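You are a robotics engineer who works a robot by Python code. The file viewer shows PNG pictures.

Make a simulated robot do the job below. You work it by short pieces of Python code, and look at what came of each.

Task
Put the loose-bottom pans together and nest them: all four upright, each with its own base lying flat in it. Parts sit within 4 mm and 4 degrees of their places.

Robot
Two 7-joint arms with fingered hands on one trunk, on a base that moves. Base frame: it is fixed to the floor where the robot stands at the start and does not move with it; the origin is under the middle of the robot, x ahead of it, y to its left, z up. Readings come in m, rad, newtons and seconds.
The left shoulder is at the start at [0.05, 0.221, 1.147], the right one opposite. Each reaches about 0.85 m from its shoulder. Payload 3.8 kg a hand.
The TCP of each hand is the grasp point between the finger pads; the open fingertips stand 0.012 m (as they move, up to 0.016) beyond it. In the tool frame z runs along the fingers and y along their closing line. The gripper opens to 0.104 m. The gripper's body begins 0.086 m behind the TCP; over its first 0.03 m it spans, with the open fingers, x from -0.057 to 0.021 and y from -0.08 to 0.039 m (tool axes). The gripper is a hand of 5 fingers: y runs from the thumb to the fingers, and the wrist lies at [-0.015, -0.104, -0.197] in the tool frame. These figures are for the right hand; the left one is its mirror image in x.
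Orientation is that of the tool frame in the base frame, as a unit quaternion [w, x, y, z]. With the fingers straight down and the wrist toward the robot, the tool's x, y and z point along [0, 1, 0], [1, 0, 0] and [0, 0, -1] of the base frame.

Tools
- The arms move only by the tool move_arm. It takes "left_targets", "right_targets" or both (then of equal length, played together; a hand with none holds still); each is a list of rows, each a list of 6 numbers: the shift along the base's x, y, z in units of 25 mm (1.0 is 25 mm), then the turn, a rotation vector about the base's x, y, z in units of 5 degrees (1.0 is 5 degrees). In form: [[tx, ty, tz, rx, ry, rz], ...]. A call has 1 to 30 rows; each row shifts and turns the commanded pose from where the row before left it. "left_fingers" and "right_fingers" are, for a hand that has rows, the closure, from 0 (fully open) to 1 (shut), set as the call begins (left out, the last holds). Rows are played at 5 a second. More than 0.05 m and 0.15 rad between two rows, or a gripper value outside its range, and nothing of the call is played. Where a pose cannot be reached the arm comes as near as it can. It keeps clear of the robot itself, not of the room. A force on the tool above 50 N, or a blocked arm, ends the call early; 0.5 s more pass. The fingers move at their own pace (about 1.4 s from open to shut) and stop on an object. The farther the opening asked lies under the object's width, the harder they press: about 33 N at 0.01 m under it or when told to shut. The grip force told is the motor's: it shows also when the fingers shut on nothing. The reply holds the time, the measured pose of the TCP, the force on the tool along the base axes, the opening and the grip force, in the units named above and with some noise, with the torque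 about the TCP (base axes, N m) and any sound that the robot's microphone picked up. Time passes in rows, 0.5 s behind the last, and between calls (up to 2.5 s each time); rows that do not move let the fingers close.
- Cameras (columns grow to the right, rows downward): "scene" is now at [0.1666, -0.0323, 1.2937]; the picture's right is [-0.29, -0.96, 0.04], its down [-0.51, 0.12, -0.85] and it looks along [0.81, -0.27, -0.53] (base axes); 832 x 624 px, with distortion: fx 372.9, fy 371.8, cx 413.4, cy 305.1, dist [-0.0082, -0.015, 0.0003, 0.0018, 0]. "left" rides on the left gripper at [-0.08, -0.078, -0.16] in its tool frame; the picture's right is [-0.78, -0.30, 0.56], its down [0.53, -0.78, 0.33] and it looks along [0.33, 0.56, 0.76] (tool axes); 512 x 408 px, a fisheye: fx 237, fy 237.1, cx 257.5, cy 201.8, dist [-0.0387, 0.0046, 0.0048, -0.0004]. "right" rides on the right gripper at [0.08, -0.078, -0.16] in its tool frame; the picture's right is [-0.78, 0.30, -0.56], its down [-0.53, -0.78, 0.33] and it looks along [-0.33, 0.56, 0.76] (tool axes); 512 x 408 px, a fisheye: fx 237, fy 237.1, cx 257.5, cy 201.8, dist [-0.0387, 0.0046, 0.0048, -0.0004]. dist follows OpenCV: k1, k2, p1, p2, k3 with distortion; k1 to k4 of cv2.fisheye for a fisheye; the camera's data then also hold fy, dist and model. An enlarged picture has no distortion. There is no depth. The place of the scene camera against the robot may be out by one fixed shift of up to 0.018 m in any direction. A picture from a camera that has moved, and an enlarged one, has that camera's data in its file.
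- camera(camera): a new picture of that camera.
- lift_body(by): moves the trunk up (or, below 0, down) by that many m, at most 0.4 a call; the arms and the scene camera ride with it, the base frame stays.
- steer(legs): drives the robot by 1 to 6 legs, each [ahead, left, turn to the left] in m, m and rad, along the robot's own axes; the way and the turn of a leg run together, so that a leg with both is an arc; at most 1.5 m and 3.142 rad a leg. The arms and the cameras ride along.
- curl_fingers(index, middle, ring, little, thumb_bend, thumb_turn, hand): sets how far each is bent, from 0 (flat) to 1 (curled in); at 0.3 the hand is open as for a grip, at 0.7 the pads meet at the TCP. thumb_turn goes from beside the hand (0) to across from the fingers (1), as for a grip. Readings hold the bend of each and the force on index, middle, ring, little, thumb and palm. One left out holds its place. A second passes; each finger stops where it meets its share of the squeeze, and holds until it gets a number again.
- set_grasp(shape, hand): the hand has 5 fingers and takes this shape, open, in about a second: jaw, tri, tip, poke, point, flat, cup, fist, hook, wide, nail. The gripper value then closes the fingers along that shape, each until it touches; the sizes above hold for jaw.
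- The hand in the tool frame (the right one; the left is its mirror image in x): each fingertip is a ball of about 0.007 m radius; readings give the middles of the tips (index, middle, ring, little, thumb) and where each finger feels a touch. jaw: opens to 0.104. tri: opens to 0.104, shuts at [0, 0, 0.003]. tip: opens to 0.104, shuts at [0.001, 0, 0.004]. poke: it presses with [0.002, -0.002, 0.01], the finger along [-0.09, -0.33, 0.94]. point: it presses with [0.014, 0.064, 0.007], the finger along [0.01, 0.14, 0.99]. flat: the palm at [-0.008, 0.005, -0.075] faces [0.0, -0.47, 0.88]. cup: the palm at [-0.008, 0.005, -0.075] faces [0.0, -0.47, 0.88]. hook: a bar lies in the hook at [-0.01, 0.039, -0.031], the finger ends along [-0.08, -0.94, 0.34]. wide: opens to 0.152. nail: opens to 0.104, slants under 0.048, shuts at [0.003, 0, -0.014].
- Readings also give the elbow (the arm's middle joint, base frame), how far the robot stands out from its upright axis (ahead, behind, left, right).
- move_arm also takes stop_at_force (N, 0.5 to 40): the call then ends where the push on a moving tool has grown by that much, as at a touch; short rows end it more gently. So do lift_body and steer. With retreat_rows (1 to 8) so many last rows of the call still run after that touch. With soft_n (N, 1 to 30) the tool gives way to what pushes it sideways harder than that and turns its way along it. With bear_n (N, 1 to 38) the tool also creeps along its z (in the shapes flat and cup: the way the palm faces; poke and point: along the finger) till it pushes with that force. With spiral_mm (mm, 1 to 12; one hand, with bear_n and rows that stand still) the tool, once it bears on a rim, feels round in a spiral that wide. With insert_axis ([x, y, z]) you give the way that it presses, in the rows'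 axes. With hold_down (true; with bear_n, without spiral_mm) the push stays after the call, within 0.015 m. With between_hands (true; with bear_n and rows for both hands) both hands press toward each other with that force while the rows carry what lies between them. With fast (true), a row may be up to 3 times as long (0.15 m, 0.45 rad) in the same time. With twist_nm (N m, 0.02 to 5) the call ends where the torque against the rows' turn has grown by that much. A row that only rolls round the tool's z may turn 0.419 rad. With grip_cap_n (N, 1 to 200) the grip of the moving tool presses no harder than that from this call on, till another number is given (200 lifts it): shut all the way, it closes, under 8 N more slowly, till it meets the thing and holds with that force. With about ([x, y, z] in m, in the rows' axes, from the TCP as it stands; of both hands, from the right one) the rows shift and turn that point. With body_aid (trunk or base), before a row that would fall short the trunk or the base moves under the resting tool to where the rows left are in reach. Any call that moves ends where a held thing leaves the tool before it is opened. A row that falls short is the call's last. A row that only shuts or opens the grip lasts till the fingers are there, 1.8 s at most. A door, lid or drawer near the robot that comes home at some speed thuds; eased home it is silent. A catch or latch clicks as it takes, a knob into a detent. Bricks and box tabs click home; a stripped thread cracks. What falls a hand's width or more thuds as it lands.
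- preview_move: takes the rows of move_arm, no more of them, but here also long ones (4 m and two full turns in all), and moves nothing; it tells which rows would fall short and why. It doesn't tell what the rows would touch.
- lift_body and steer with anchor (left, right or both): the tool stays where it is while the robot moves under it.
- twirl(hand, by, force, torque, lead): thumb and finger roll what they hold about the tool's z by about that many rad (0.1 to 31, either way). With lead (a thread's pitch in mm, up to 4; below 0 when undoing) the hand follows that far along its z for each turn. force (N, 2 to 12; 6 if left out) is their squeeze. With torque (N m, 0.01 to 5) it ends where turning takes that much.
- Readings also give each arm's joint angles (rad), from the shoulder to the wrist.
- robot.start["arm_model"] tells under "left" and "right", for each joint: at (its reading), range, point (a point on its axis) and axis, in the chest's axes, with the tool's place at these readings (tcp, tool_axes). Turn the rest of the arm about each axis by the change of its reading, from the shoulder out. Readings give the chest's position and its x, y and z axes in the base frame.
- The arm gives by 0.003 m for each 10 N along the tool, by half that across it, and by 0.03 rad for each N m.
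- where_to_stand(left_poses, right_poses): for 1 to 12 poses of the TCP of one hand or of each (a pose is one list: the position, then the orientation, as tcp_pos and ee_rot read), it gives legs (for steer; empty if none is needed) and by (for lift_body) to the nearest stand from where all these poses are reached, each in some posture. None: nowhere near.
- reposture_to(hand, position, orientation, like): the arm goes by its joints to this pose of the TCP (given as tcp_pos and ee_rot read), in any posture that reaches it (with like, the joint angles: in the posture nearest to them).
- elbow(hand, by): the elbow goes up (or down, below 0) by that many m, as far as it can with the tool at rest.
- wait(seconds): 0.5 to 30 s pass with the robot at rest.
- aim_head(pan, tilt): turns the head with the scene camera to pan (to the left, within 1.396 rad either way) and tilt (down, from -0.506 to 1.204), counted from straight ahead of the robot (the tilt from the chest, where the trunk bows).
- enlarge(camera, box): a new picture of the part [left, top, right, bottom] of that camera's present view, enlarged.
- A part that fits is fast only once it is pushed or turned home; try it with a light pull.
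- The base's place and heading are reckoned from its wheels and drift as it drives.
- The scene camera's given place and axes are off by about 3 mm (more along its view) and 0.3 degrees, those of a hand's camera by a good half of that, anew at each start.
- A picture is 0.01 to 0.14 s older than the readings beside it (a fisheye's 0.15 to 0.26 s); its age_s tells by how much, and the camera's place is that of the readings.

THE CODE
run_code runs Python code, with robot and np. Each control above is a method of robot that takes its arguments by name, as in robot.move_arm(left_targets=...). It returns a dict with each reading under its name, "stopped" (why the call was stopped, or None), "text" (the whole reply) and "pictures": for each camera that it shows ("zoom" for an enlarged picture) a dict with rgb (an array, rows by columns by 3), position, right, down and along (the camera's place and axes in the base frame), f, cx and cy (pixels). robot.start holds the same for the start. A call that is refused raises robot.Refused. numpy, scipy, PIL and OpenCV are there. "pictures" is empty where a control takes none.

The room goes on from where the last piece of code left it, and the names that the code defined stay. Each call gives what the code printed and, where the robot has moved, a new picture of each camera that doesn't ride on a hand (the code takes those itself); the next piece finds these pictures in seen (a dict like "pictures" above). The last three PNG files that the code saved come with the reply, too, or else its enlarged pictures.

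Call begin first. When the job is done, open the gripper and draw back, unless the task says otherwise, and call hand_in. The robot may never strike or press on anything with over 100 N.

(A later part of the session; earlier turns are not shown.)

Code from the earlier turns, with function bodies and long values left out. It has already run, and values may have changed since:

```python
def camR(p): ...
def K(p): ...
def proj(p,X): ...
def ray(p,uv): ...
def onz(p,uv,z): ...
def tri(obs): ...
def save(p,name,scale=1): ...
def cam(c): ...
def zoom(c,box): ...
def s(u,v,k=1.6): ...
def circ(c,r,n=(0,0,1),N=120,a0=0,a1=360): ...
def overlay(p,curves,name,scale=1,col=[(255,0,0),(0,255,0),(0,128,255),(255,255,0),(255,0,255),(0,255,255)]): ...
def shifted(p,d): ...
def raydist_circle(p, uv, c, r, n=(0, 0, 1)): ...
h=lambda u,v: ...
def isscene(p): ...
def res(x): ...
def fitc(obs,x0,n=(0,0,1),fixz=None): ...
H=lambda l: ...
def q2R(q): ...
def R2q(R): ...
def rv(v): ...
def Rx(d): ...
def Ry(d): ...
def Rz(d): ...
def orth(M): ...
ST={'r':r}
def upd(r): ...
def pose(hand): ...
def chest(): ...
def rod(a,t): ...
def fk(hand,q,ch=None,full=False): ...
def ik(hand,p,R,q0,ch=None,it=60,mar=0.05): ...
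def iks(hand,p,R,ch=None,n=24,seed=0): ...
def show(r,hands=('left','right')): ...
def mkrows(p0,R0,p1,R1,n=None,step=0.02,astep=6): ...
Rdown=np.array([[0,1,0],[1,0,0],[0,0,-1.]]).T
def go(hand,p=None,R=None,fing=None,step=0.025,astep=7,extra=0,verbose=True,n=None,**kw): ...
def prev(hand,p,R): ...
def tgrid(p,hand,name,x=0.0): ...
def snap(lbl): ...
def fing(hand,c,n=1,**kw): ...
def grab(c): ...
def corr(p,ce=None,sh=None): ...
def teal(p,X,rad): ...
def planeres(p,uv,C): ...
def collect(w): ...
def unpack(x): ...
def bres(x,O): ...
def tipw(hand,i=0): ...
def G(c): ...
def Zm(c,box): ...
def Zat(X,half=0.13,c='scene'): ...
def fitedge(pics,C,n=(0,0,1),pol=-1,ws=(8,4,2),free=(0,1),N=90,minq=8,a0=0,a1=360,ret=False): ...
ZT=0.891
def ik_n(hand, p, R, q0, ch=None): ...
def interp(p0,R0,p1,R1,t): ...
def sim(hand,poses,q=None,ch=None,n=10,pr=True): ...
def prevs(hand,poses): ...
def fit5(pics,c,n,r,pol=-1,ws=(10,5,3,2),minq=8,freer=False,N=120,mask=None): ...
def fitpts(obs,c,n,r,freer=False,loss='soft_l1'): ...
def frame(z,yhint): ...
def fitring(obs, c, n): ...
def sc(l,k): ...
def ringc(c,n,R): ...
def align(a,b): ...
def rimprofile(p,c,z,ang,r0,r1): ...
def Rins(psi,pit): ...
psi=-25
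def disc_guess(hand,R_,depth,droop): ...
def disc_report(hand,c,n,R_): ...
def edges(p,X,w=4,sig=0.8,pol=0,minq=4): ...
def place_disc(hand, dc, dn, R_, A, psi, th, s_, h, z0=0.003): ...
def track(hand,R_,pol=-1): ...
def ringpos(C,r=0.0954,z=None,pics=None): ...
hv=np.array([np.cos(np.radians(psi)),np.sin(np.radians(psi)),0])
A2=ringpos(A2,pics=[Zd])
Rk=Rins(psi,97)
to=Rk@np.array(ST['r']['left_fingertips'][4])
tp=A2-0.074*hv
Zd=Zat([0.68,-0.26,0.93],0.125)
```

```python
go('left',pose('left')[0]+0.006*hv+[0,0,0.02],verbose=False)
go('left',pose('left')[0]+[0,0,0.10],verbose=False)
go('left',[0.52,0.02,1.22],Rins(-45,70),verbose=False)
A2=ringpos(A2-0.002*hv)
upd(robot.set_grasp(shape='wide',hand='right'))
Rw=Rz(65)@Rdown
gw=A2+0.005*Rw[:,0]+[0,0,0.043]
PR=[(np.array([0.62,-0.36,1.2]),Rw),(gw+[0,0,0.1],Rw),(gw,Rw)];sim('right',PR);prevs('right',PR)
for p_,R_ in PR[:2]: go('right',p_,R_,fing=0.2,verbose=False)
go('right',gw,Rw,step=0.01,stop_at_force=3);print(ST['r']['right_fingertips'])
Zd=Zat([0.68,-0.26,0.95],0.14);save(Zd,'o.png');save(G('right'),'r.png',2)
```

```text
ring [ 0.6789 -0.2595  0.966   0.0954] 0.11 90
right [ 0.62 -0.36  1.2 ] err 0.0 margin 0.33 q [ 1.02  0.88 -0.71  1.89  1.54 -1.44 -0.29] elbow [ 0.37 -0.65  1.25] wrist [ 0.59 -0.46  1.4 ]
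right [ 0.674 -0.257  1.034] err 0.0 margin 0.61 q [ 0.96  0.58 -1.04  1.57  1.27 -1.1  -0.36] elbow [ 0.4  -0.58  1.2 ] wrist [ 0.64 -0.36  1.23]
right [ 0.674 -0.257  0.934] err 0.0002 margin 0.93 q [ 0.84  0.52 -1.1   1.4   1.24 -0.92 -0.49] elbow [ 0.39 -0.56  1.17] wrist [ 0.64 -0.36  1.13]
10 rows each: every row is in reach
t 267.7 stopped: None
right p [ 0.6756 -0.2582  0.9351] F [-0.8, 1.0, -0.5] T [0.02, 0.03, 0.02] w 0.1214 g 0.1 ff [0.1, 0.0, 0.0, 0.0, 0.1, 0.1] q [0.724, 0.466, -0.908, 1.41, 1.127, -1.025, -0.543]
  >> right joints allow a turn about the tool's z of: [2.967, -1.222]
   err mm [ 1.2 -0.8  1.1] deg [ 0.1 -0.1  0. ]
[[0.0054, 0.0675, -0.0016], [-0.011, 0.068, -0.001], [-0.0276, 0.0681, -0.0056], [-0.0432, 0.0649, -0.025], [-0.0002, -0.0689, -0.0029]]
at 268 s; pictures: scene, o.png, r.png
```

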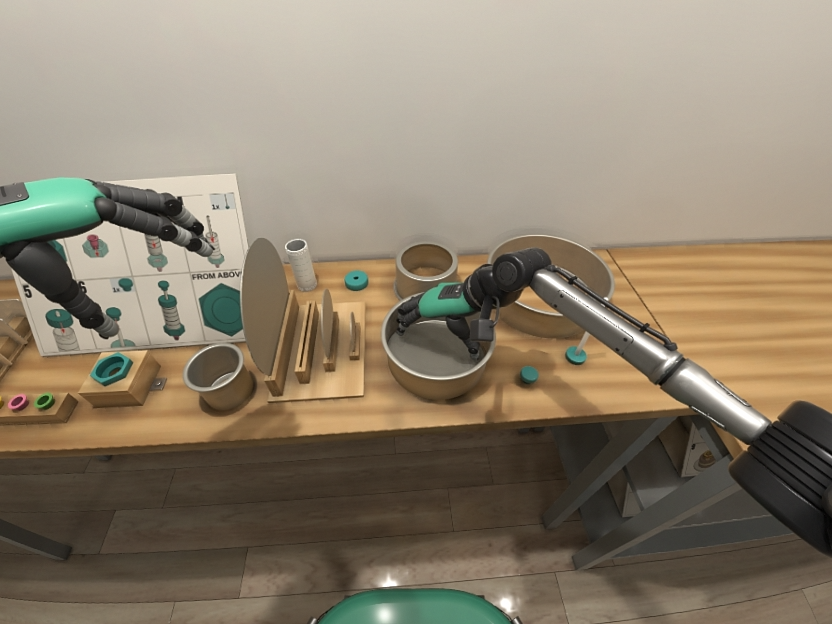

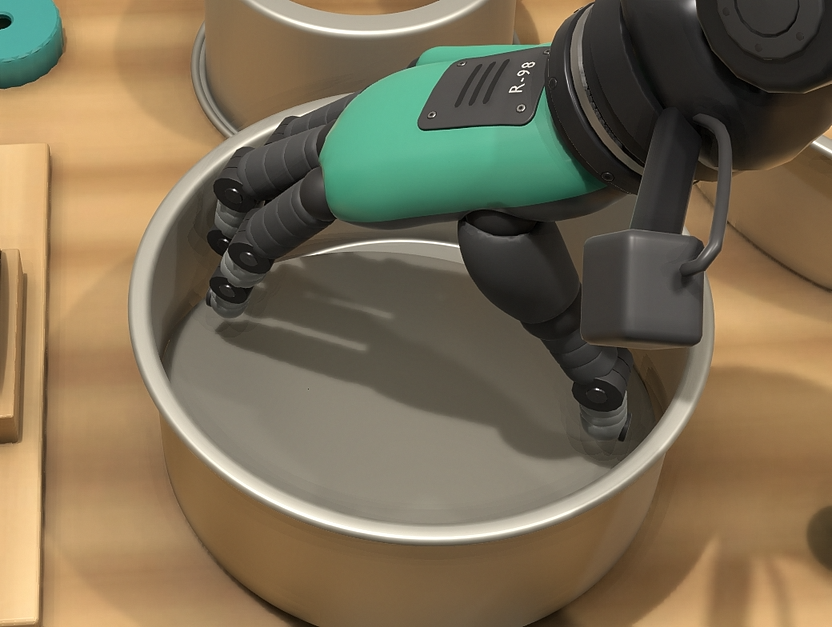

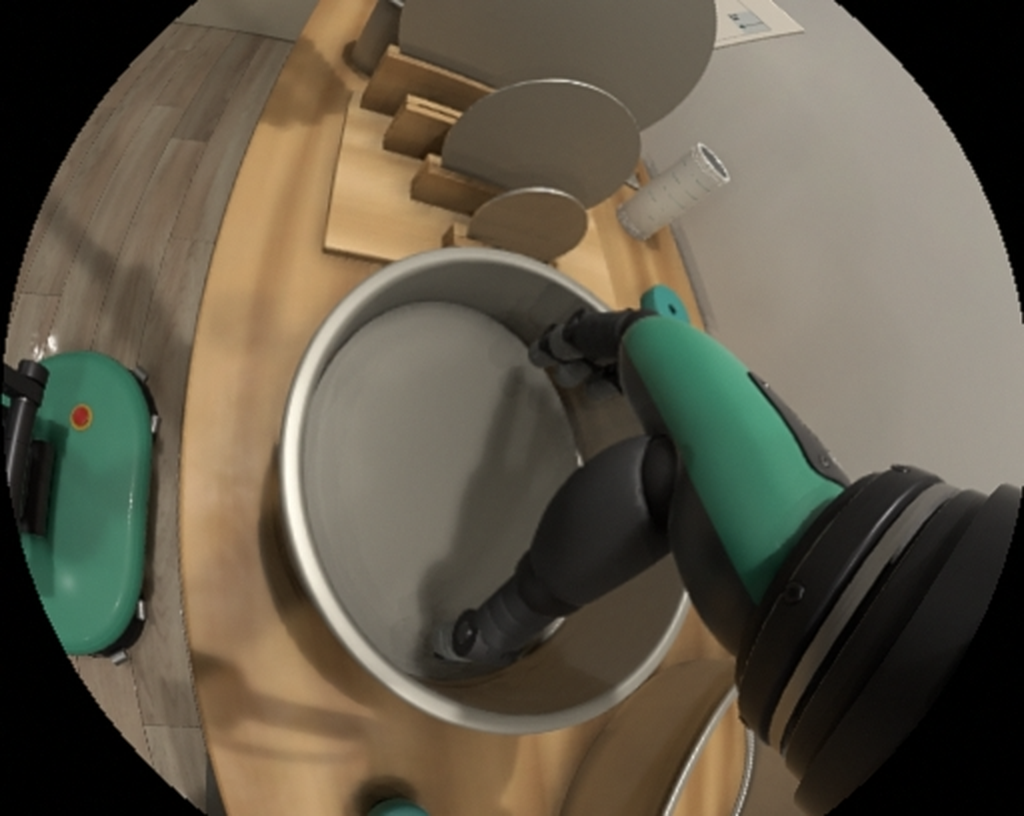

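```python
r=fing('right',0.08,4);show(r,('right',));print(r['right_fingertips'])
r=fing('right',0.0,6);show(r,('right',));print(r['right_fingertips'],r['right_bend'])
Zd=Zat([0.68,-0.26,0.95],0.14);save(Zd,'o.png')
```

```text
t 269.3 stopped: None
right p [ 0.6754 -0.2584  0.9353] F [-0.6, -0.5, -0.2] T [0.03, 0.0, 0.0] w 0.1396 g 0.0 ff [0.0, 0.3, 0.0, 0.1, 0.1, 0.1] q [0.724, 0.466, -0.908, 1.412, 1.127, -1.025, -0.541]
  >> right joints allow a turn about the tool's z of: [2.967, -1.222]
[[0.0057, 0.0758, -0.0088], [-0.0107, 0.0775, -0.008], [-0.0278, 0.0782, -0.0126], [-0.0444, 0.0733, -0.0313], [0.0006, -0.078, -0.0084]]
t 271.4 stopped: None
right p [ 0.6757 -0.2583  0.9346] F [0.1, 0.4, -2.6] T [0.04, 0.02, -0.01] w 0.1498 g 0.1 ff [0.0, 17.9, 11.0, 0.0, 29.0, 0.1] q [0.724, 0.466, -0.908, 1.408, 1.129, -1.023, -0.543]
  >> right joints allow a turn about the tool's z of: [2.967, -1.222]
[[0.0062, 0.0822, -0.0144], [-0.0106, 0.0805, -0.0114], [-0.027, 0.08, -0.0157], [-0.0449, 0.0769, -0.0372], [-0.0013, -0.0766, -0.0099]] [0.14, 0.18, 0.16, 0.0, 0.08, 1.0]
at 271 s; pictures: scene, o.png
```

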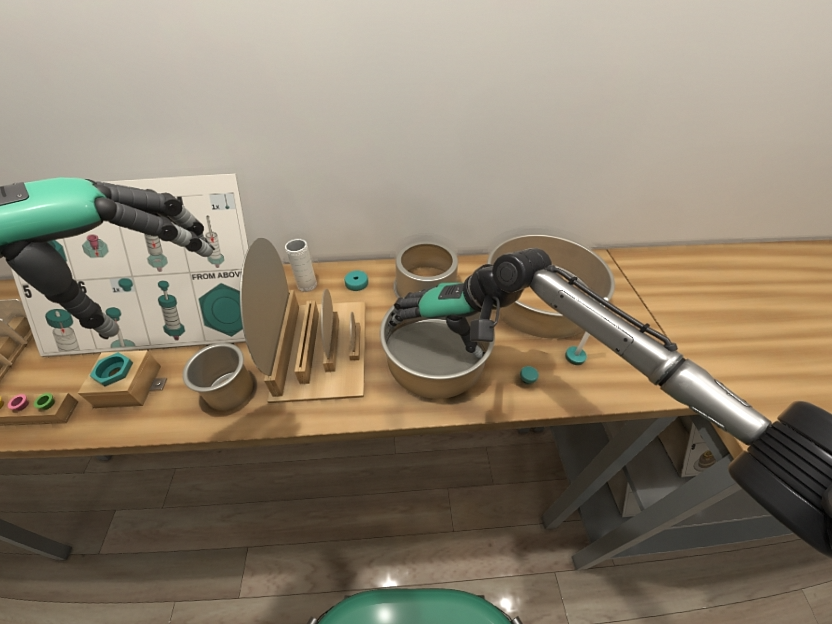

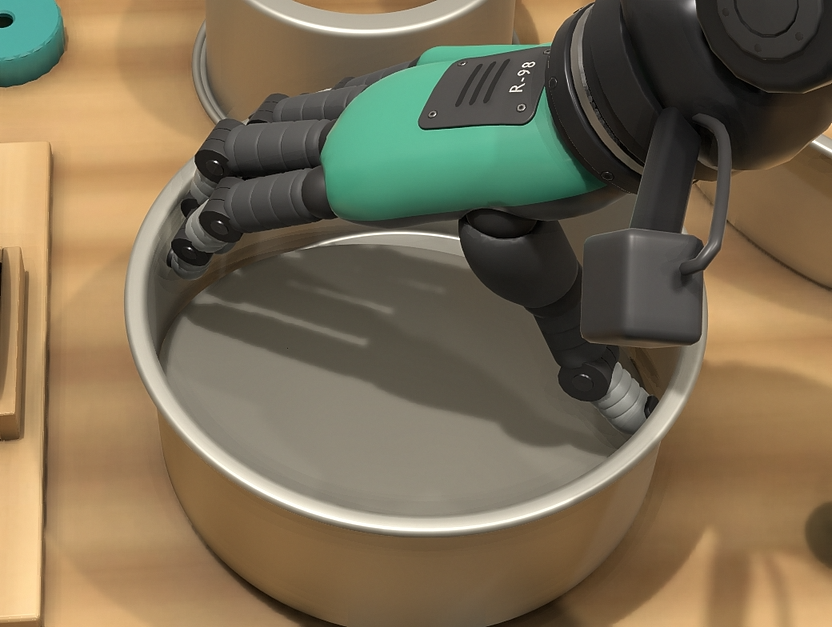

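```python
go('right',pose('right')[0]+[0,0,0.015],step=0.004)
upd(robot.wait(seconds=0.5));Ra=G('right')
r=upd(robot.wait(seconds=6));show(r,('right',));print(r['right_fingertips']);Rb=G('right')
Zd=Zat([0.68,-0.26,0.96],0.14)
for P in (Ra,Rb):
    c,n,_,md,cnt=fit5([P],A2+[0.002,0.002,0.094],[0,0,1],0.0954,pol=1,ws=(8,4,2));print(c,n,md,cnt)
c,n,_,md,cnt=fit5([Rb,Zd],c,n,0.0954,pol=1,ws=(4,2));print(c,n,md,cnt)
overlay(Zd,[circ(c,0.0954,n)],'o.png');overlay(Rb,[circ(c,0.0954,n)],'r.png',2)
```

```text
t 272.7 stopped: None
right p [ 0.6762 -0.2594  0.9491] F [-0.8, -0.1, -3.7] T [0.01, -0.01, 0.0] w 0.1494 g 0.1 ff [0.1, 19.1, 17.5, 0.0, 36.5, 0.0] q [0.737, 0.475, -0.901, 1.44, 1.129, -1.051, -0.518]
  >> right joints allow a turn about the tool's z of: [3.142, -1.222]
   err mm [ 0.5 -1.1 -0.5] deg [-0.2 -0.1  0.1]
t 279.2 stopped: None
right p [ 0.6762 -0.2593  0.949 ] F [0.3, 0.2, -2.4] T [0.05, -0.01, 0.01] w 0.1508 g 0.1 ff [0.0, 11.8, 24.1, 0.1, 35.5, 0.0] q [0.738, 0.475, -0.901, 1.44, 1.129, -1.052, -0.518]
[[0.0062, 0.0822, -0.0144], [-0.0117, 0.0827, -0.0132], [-0.0269, 0.0826, -0.0173], [-0.0449, 0.0769, -0.0372], [-0.0006, -0.0749, -0.0082]]
[ 0.6825 -0.2561  0.9813] [-0.0164  0.0016  0.9999] 0.16 79
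[ 0.6825 -0.2546  0.981 ] [-0.0542  0.0173  0.9984] 0.12 80
[ 0.6822 -0.255   0.9792] [-0.068   0.0258  0.9974] 0.23 167
at 279 s; pictures: scene, o.png, r.png
```

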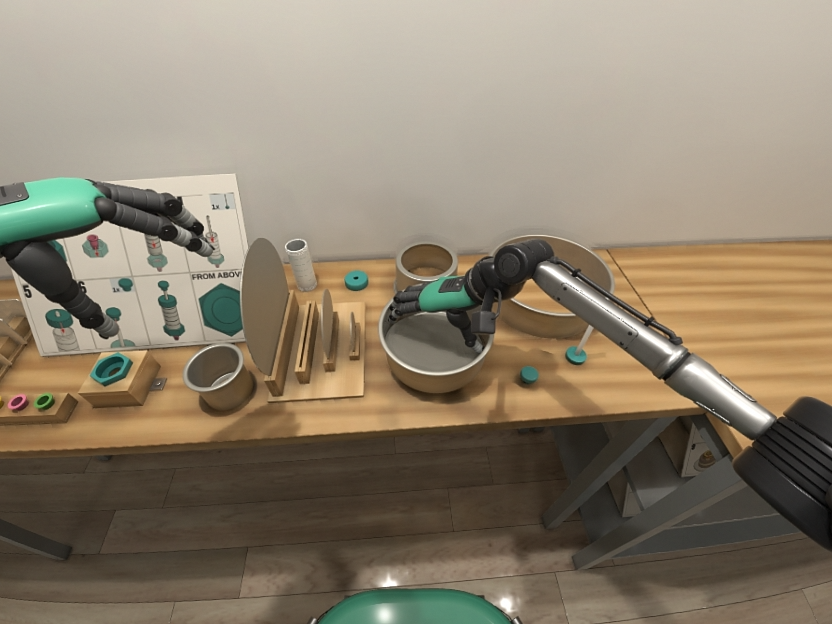

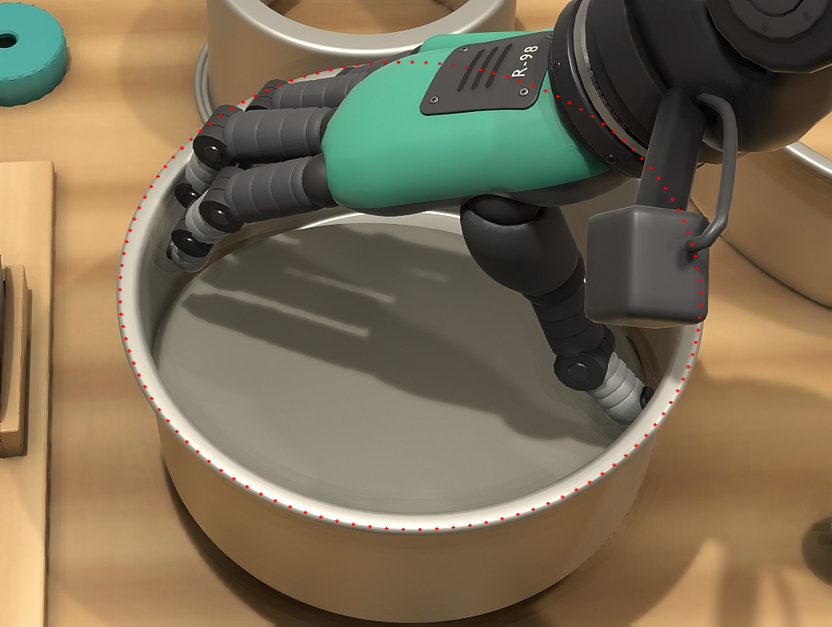

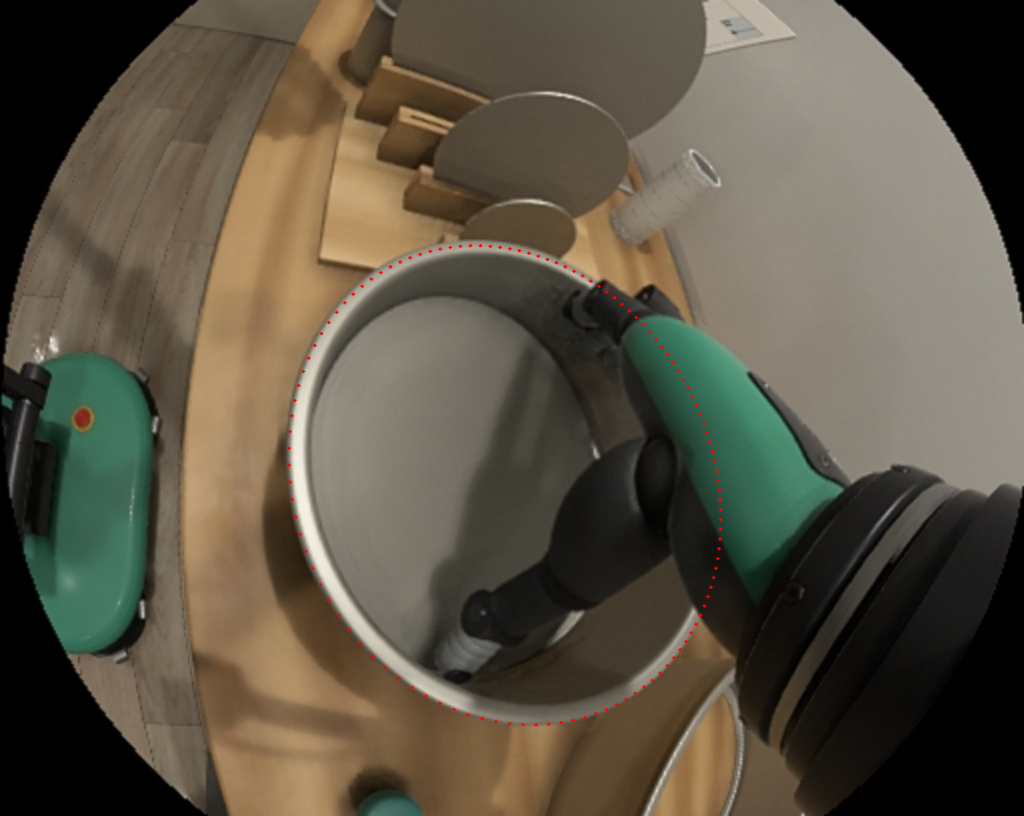

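```python
PR=[(pose('right')[0]+[0,0,0.1],Rw),(np.array([0.60,-0.27,1.33]),Rw)];sim('right',PR);prevs('right',PR)
Ru=Rins(-25,-20);tipo=np.array([-0.014,0.064,0.007])
foot=np.array([0.606,-0.266,1.287])+0.06*hv
PL=[(np.array([0.55,-0.12,1.15]),Rins(-35,35)),(foot-[0,0,0.07]-0.03*hv-Ru@tipo,Ru),(foot-Ru@tipo,Ru)];sim('left',PL);prevs('left',PL)
```

```text
right [ 0.676 -0.259  1.049] err 0.0001 margin 0.81 q [ 0.9   0.54 -0.9   1.58  1.21 -1.2  -0.37] elbow [ 0.4  -0.57  1.19] wrist [ 0.65 -0.36  1.25]
right [ 0.6  -0.27  1.33] err 0.0001 margin 0.44 q [ 1.48  0.64 -0.88  1.78  1.63 -1.56 -0.  ] elbow [ 0.43 -0.6   1.33] wrist [ 0.57 -0.37  1.53]
15 rows each: every row is in reach
left [ 0.55 -0.12  1.15] err 0.0272 margin 0.05 q [ 1.82  1.34 -2.52  2.46 -1.19 -0.78  2.33] elbow [0.27 0.28 1.33] wrist [0.38 0.02 1.17]
left [ 0.653 -0.272  1.154] err 0.0002 margin 0.07 q [ 0.86  0.31 -1.68  1.32 -1.82 -1.57  2.47] elbow [0.39 0.06 1.14] wrist [ 0.52 -0.2   0.99]
left [ 0.68  -0.285  1.224] err 0.0001 margin 0.47 q [ 0.87  0.33 -1.48  1.43 -1.85 -1.36  2.44] elbow [0.4  0.07 1.15] wrist [ 0.55 -0.21  1.06]
10 rows each: left hand would fall short: row 3, 4, 5, 6, 7, 8, 10 (row 3: joint 4 at its end (1 is at the shoulder); short by 0.006 m and 0.017 rad; another posture of the arm reaches the last pose; with body_aid the robot looks for a place from which the rows are in reach)
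at 279 s; pictures: scene
```

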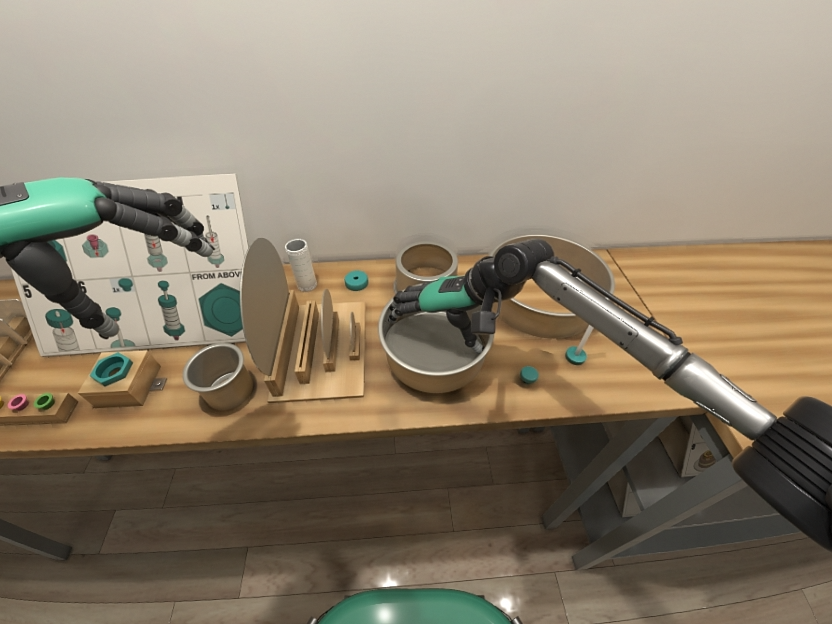

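```python
upd(robot.set_grasp(shape='point',hand='left'));print(ST['r']['left_fingertips'])
PL=[(np.array([0.60,-0.16,1.14]),Rins(-35,70)),(np.array([0.63,-0.23,1.12]),Rins(-25,22)),(foot-[0,0,0.07]-0.03*hv-Ru@tipo,Ru),(foot-Ru@tipo,Ru)];sim('left',PL);prevs('left',PL)
for p_,R_ in PR: r=go('right',p_,R_,step=0.015)
upd(robot.aim_head(pan=-0.1,tilt=0.7))
```

```text
[[-0.0136, 0.0635, 0.0012], [0.0098, -0.0083, -0.0521], [0.0244, -0.0119, -0.0561], [0.0376, -0.0111, -0.0594], [-0.0184, 0.0336, -0.0271]]
left [ 0.6  -0.16  1.14] err 0.0002 margin 0.06 q [ 0.56  0.83 -0.68  2.33  0.66 -1.09  0.5 ] elbow [0.31 0.21 1.17] wrist [ 0.47 -0.05  1.29]
left [ 0.63 -0.23  1.12] err 0.0001 margin 0.15 q [-0.23  0.07 -0.43  2.06 -0.83  0.02  0.81] elbow [0.14 0.01 1.05] wrist [ 0.44 -0.12  1.1 ]
left [ 0.653 -0.272  1.154] err 0.0001 margin 0.21 q [ 0.1  -0.14 -0.44  1.32 -0.07  1.1  -0.02] elbow [ 0.23 -0.05  1.05] wrist [ 0.52 -0.2   0.99]
left [ 0.68  -0.285  1.224] err 0.0002 margin 0.29 q [ 0.29  0.01 -0.66  1.43  0.32  0.93 -0.26] elbow [ 0.29 -0.01  1.06] wrist [ 0.55 -0.21  1.06]
7 rows each: every row is in reach
t 282.7 stopped: None
right p [ 0.6769 -0.2583  1.0484] F [-0.4, -0.6, -3.2] T [-0.01, 0.03, 0.01] w 0.1513 g 0.0 ff [0.1, 8.4, 22.2, 2.0, 30.9, 0.1] q [0.853, 0.511, -0.84, 1.588, 1.169, -1.239, -0.386]
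  >> right joints allow a turn about the tool's z of: [1.92, -1.571]
   err mm [ 0.7  1.  -0.6] deg [-0.  -0.1  0. ]
t 287.6 stopped: None
right p [ 0.5983 -0.2712  1.331 ] F [-1.2, -0.4, -4.0] T [0.03, 0.06, 0.03] w 0.1514 g 0.1 ff [0.0, 2.1, 26.6, 0.6, 29.0, 0.0] q [1.307, 0.489, -0.625, 1.782, 1.454, -1.759, -0.009]
  >> right joints allow a turn about the tool's z of: [3.142, -1.571]
   err mm [-1.7 -1.2  1. ] deg [-0.  -0.1  0. ]
at 289 s; pictures: scene
```

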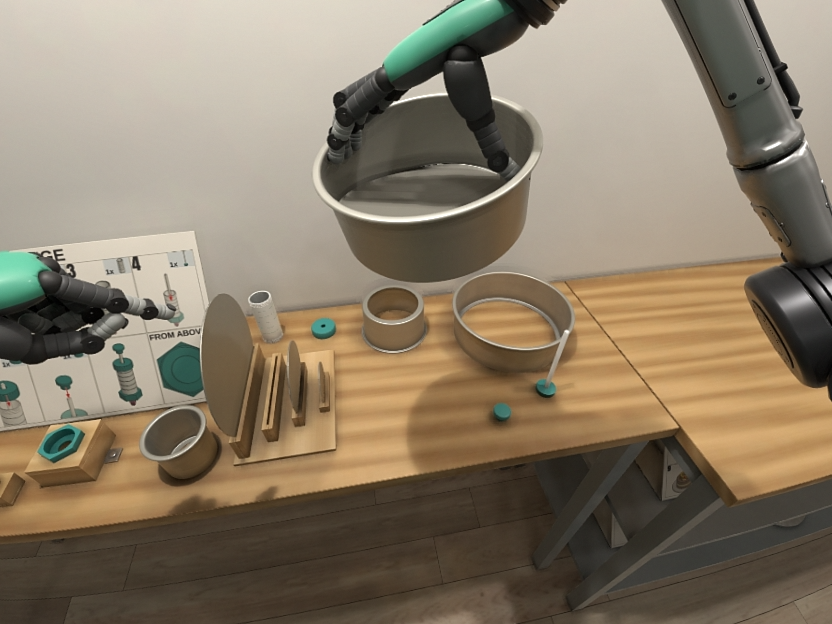

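```python
Zd=Zat([0.60,-0.27,1.33],0.14);Rb=G('right');Lc=G('left')
p,R=pose('right')
c,n,_,md,cnt=fit5([Rb,Zd],p+[0.004,0.008,0.028],[-0.07,0.12,1],0.0954,pol=1,ws=(12,8,4,2));print(c,n,md,cnt)
print([round(float((c-tipw('right',i))@n),4) for i in range(5)])
overlay(Zd,[circ(c,0.0954,n),[tipw('right',i) for i in range(5)]],'o.png');overlay(Rb,[circ(c,0.0954,n)],'r.png',2);save(Lc,'l.png',2)
```

```text
[ 0.6062 -0.269   1.3586] [-0.1874  0.1747  0.9666] 0.22 167
[0.0039, 0.0095, 0.0108, -0.0037, 0.0213]
at 289 s; pictures: o.png, r.png, l.png
```

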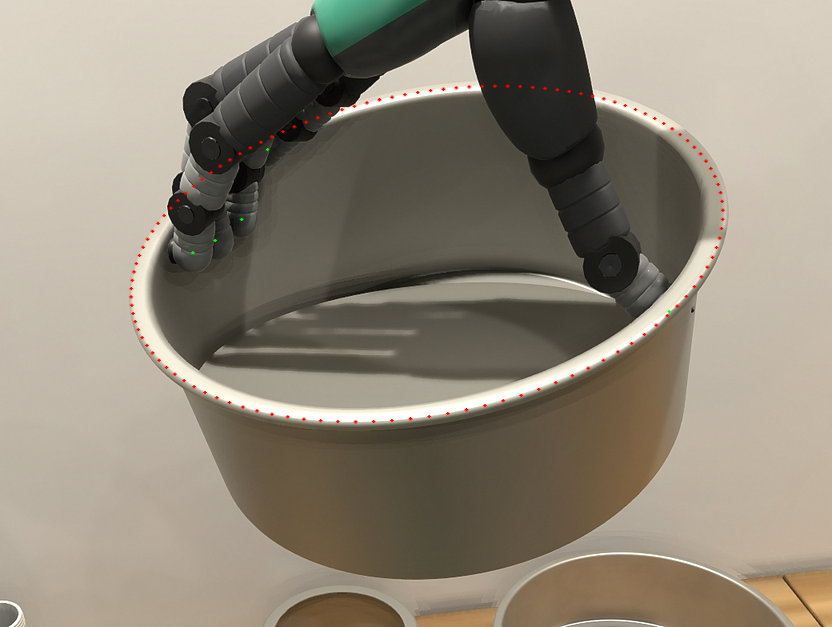

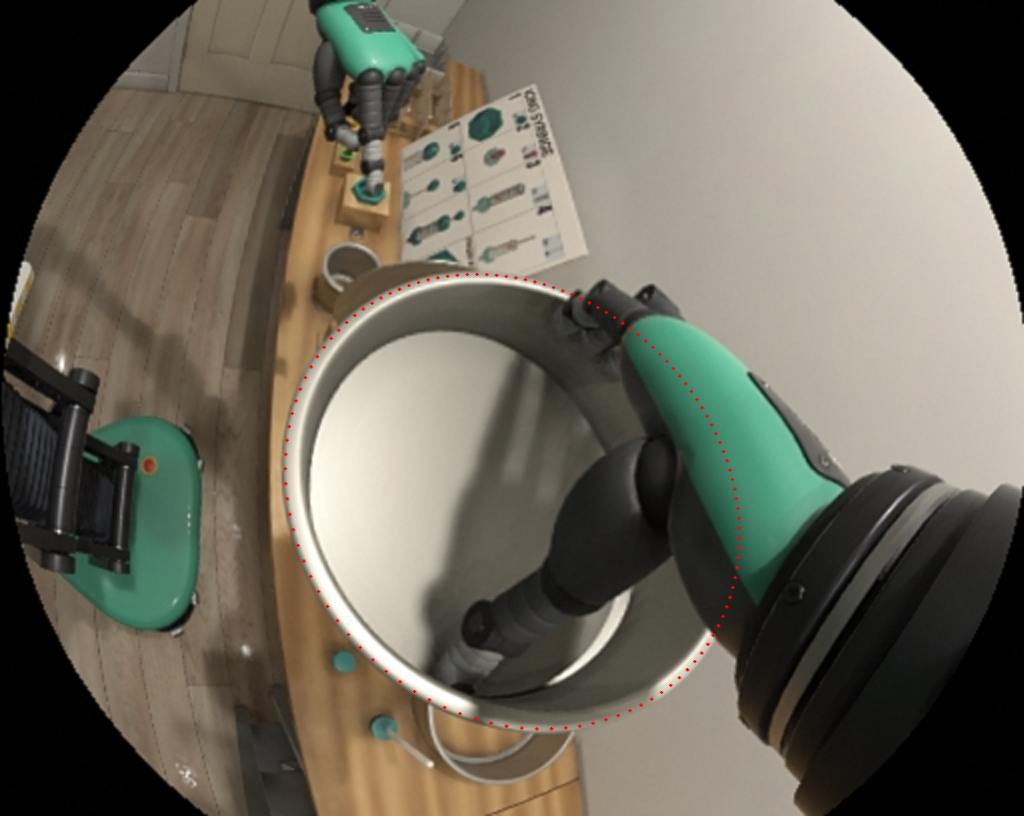

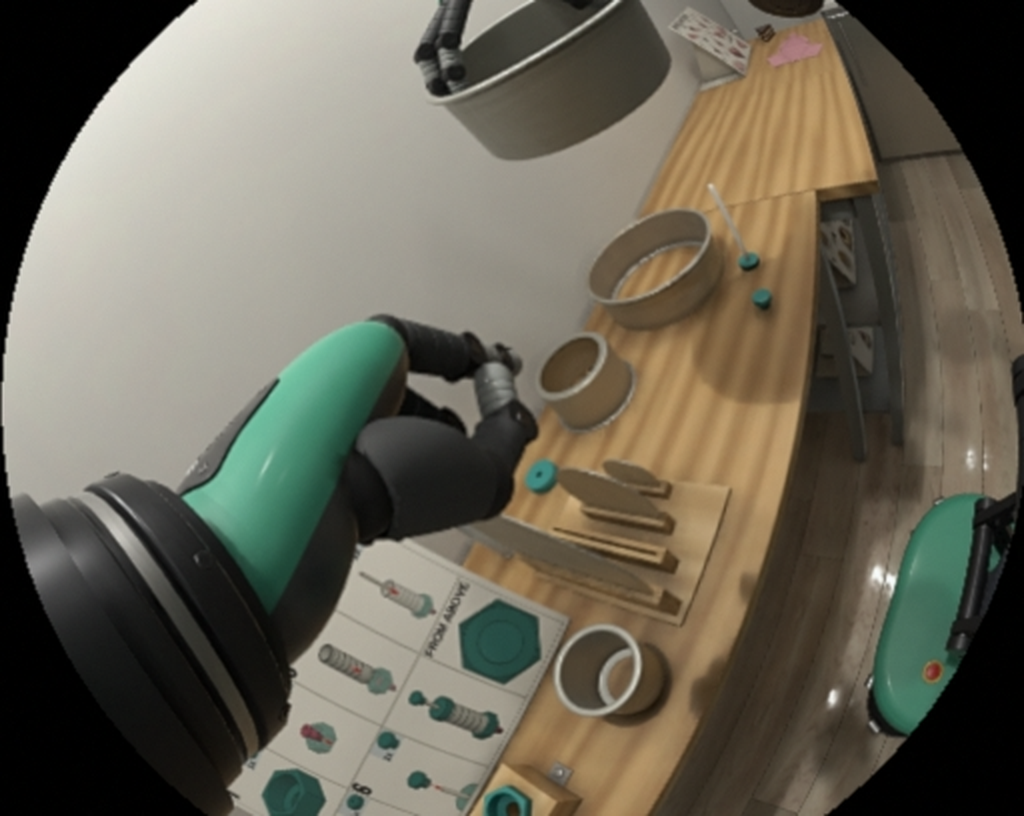

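```python
hb=R.T@(c-0.075*n-p);Rl=align(n,[0,0,1])@R
go('right',np.array([0.675,-0.262,ZT+0.12])-Rl@hb,Rl,step=0.03,verbose=False)
go('right',np.array([0.675,-0.262,ZT+0.025])-Rl@hb,Rl,step=0.025)
r=go('right',pose('right')[0]-[0,0,0.035],step=0.005,stop_at_force=4)
Zd=Zat([0.68,-0.26,0.95],0.14);save(Zd,'o.png');save(G('left'),'l.png',2)
```

```text
t 292.6 stopped: None
right p [ 0.6613 -0.2605  0.9649] F [0.2, -0.7, -3.5] T [0.03, 0.02, 0.01] w 0.1513 g 0.1 ff [0.2, 4.3, 24.0, 1.4, 29.2, 0.0] q [0.695, 0.44, -0.745, 1.346, 1.353, -1.176, -0.614]
  >> right joints allow a turn about the tool's z of: [3.142, -0.873]
   err mm [-1.1 -0.8 -0.1] deg [ 0.   0.1 -0.3]
t 294.9 stopped: stopped in row 8 (right hand): the force on the tool changed by as much as was asked; the commanded pose now lies on the row's line, as far along as the tool got
right p [ 0.6627 -0.259   0.9381] F [-0.1, 0.0, 0.2] T [0.05, 0.04, 0.01] w 0.1516 g 0.0 ff [0.1, 7.6, 23.2, 0.6, 31.3, 0.0] q [0.67, 0.412, -0.747, 1.276, 1.354, -1.134, -0.684]
  >> right joints allow a turn about the tool's z of: [2.967, -0.873]
  >> stopped in row 8 (right hand): the force on the tool changed by as much as was asked; the commanded pose now lies on the row's line, as far along as the tool got
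   err mm [1.4 1.5 8.2] deg [ 0.5 -0.3 -0.1]
at 295 s; pictures: scene, o.png, l.png
```

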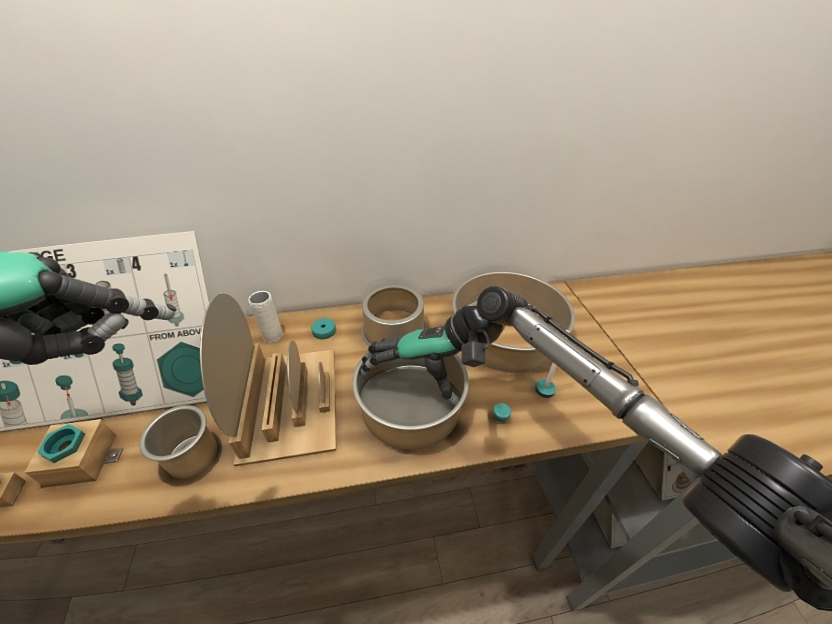

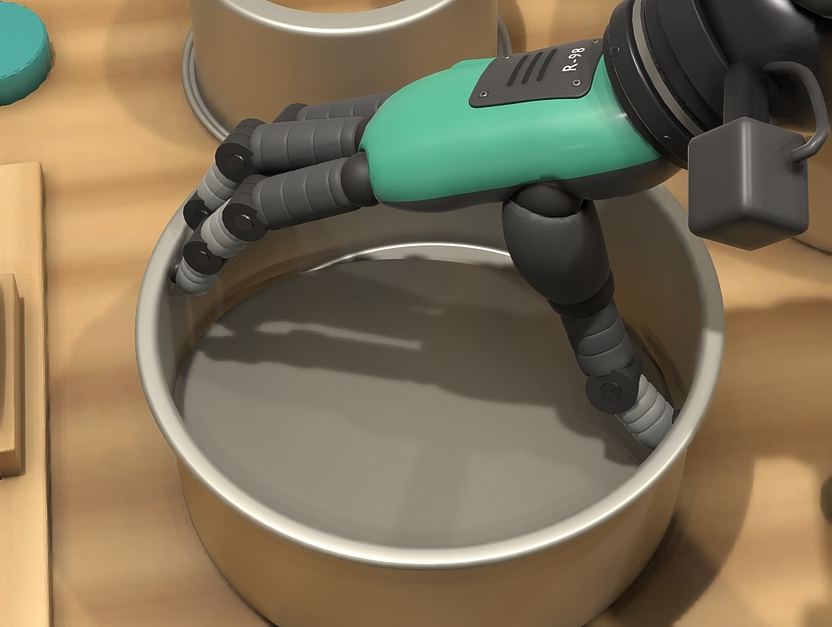

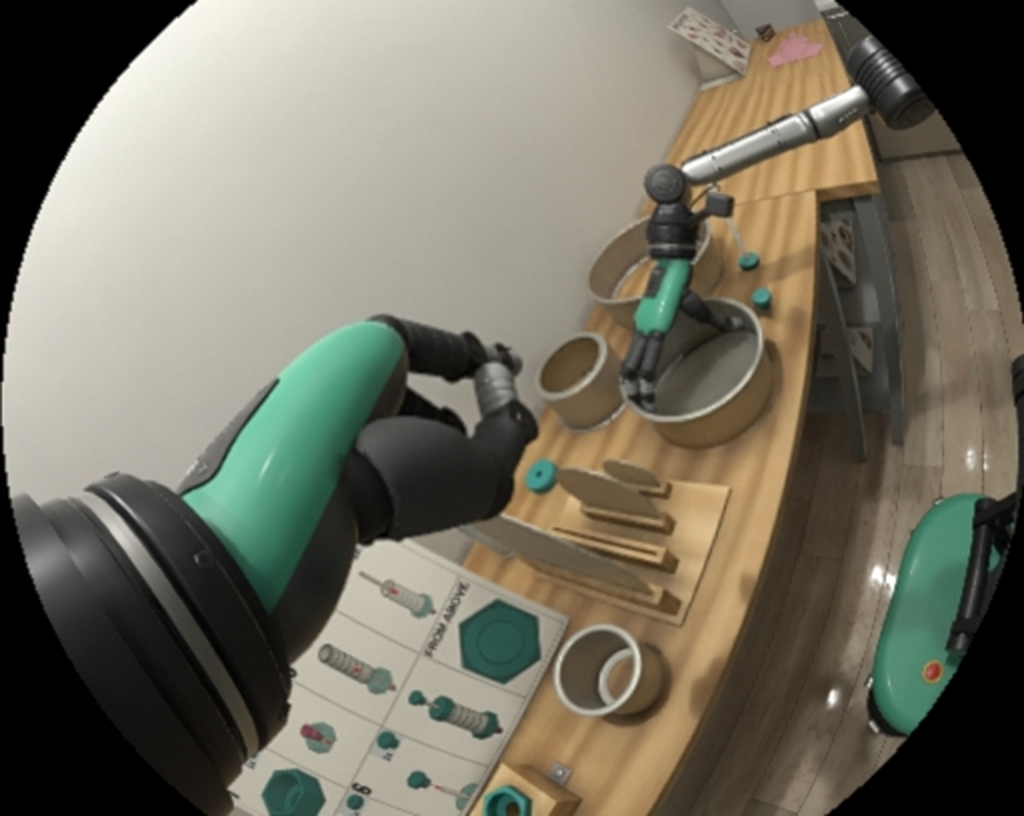

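```python
r=fing('right',0.16,3);show(r,('right',))
go('right',pose('right')[0]+[0,0,0.10],step=0.012,verbose=False)
go('right',[0.66,-0.38,1.12],Rz(80)@Rdown,verbose=False);upd(robot.wait(seconds=0.5))
Zd=Zat([0.675,-0.26,0.93],0.125);A2=ringpos([0.675,-0.26,0],pics=[Zd]);Rb=G('right')
th=np.radians(17);n0=hv*np.sin(th)+[0,0,np.cos(th)];c0=A2-0.004*hv+[0,0,0.002+0.085*np.sin(th)]
overlay(Zd,[circ(c0,0.0855,n0)],'o.png');overlay(Rb,[circ(c0,0.0855,n0)],'r.png',2)
```

```text
t 296.0 stopped: stopped in row 3 (right hand): the held thing left the tool; the commanded pose is now the measured one
right p [ 0.6622 -0.2589  0.9383] F [-0.3, 0.8, -0.3] T [-0.02, 0.01, 0.01] w 0.1308 g 17.1 ff [0.1, 0.0, 0.0, 0.0, 0.1, 0.1] q [0.668, 0.414, -0.747, 1.281, 1.353, -1.134, -0.681]
  >> right joints allow a turn about the tool's z of: [2.967, -0.873]
  >> stopped in row 3 (right hand): the held thing left the tool; the commanded pose is now the measured one
ring [ 0.6731 -0.2629  0.966   0.0954] 0.12 87
at 300 s; pictures: scene, o.png, r.png
```

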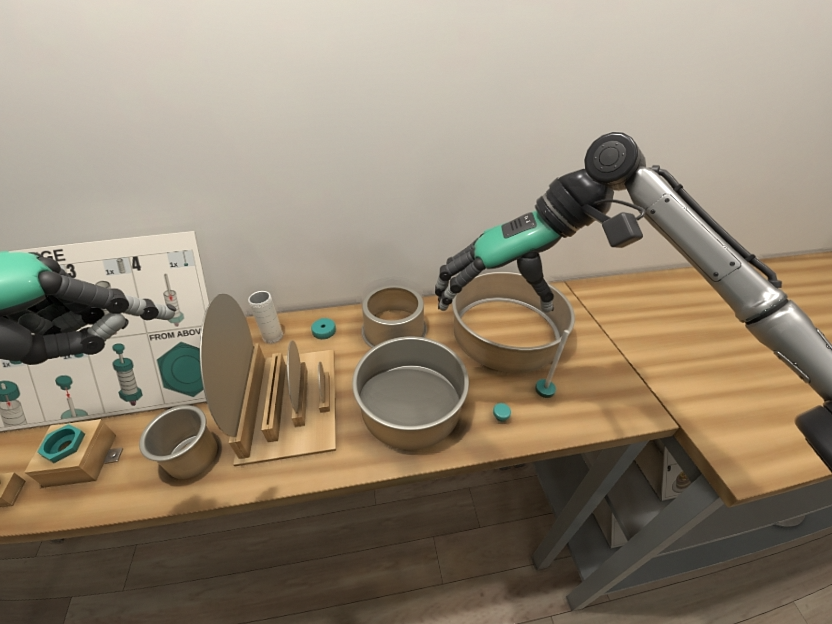

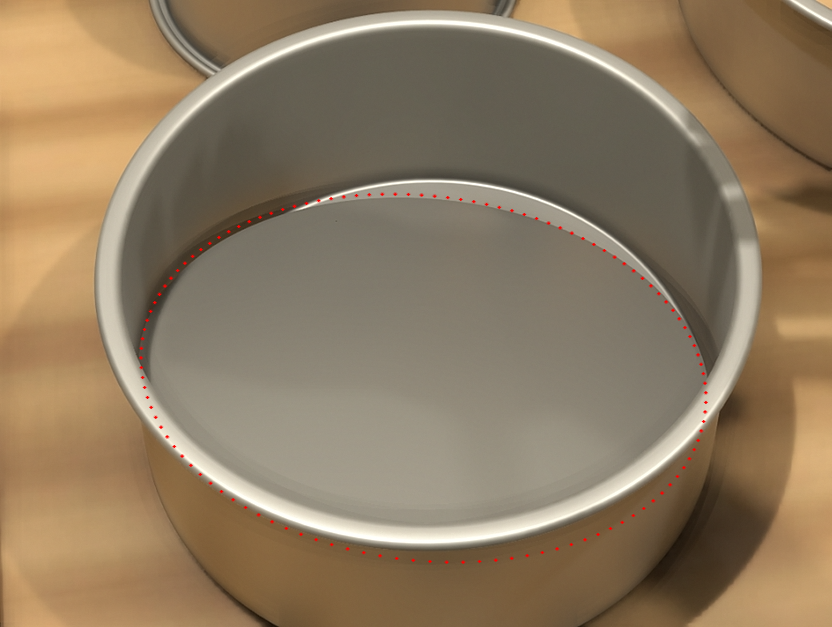

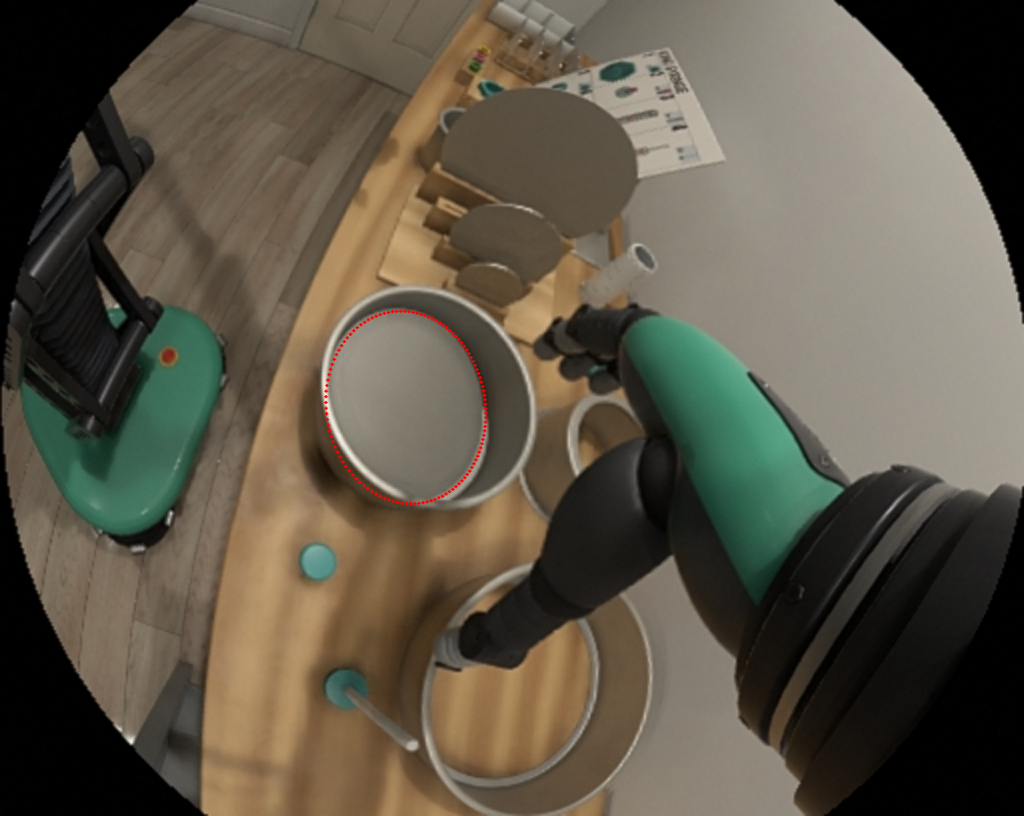

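```python
upd(robot.set_grasp(shape='jaw',hand='right'))
Rq=Rz(72)@Rdown
g=A2+0.0885*Rq[:,1]+0.003*Rq[:,0]+[0,0,0.0415]
go('right',g+[0,0,0.09],Rq,fing=0.62,extra=3,verbose=False)
go('right',g,Rq,step=0.01,stop_at_force=3)
r=fing('right',1.0,7);show(r,('right',));print(r['right_fingertips'])
go('right',pose('right')[0]+[0,0,0.05],step=0.008)
upd(robot.wait(seconds=0.5));Ra=G('right');r=upd(robot.wait(seconds=6));show(r,('right',));Rb=G('right');print(r['right_fingertips'])
Zd=Zat([0.68,-0.25,0.98],0.14);save(Zd,'o.png');save(Rb,'r.png',2)
print(np.abs(Ra['rgb'].astype(float)-Rb['rgb']).mean())
```

```text
t 308.5 stopped: None
right p [ 0.6981 -0.1771  0.9321] F [-0.5, 0.5, 0.0] T [-0.02, -0.01, 0.0] w 0.0411 g 0.1 ff [0.0, 0.0, 0.0, 0.1, 0.0, 0.1] q [0.827, 0.175, -0.904, 1.091, 1.103, -1.056, -0.703]
  >> right joints allow a turn about the tool's z of: [2.094, -0.524]
   err mm [ 0.5  0.7 -0.4] deg [-0.  -0.2 -0.2]
t 312.4 stopped: None
right p [ 0.6985 -0.1769  0.9321] F [-0.3, -0.3, -0.5] T [0.07, 0.0, 0.09] w 0.0002 g 33.0 ff [17.6, 9.0, 3.5, 0.0, 30.2, 0.0] q [0.829, 0.173, -0.902, 1.087, 1.107, -1.058, -0.709]
  >> right joints allow a turn about the tool's z of: [2.094, -0.524]
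[[0.0056, 0.0048, 0.0036], [-0.0079, 0.0048, 0.0028], [-0.0276, 0.0001, -0.0001], [-0.0421, 0.0022, -0.011], [0.0012, -0.0049, 0.0024]]
t 314.3 stopped: None
right p [ 0.6991 -0.1784  0.9834] F [-0.7, -0.1, -3.4] T [0.26, -0.17, -0.01] w 0.0002 g 33.0 ff [18.5, 11.8, 0.9, 0.0, 31.9, 0.0] q [0.871, 0.208, -0.883, 1.204, 1.1, -1.154, -0.613]
  >> right joints allow a turn about the tool's z of: [2.269, -0.698]
   err mm [ 0.6 -1.5  1.3] deg [-0.1  0.  -0.1]
t 320.8 stopped: None
right p [ 0.6989 -0.1783  0.9833] F [-0.1, -0.4, -3.8] T [0.24, -0.11, -0.02] w 0.0002 g 32.8 ff [21.2, 9.7, 1.2, 0.1, 32.1, 0.1] q [0.871, 0.208, -0.883, 1.203, 1.1, -1.155, -0.611]
[[0.0056, 0.0048, 0.0036], [-0.0118, 0.0034, 0.0041], [-0.0285, -0.0006, 0.0004], [-0.0421, 0.0022, -0.011], [0.0014, -0.0062, 0.0016]]
7.08334450316585
at 321 s; pictures: scene, o.png, r.png
```

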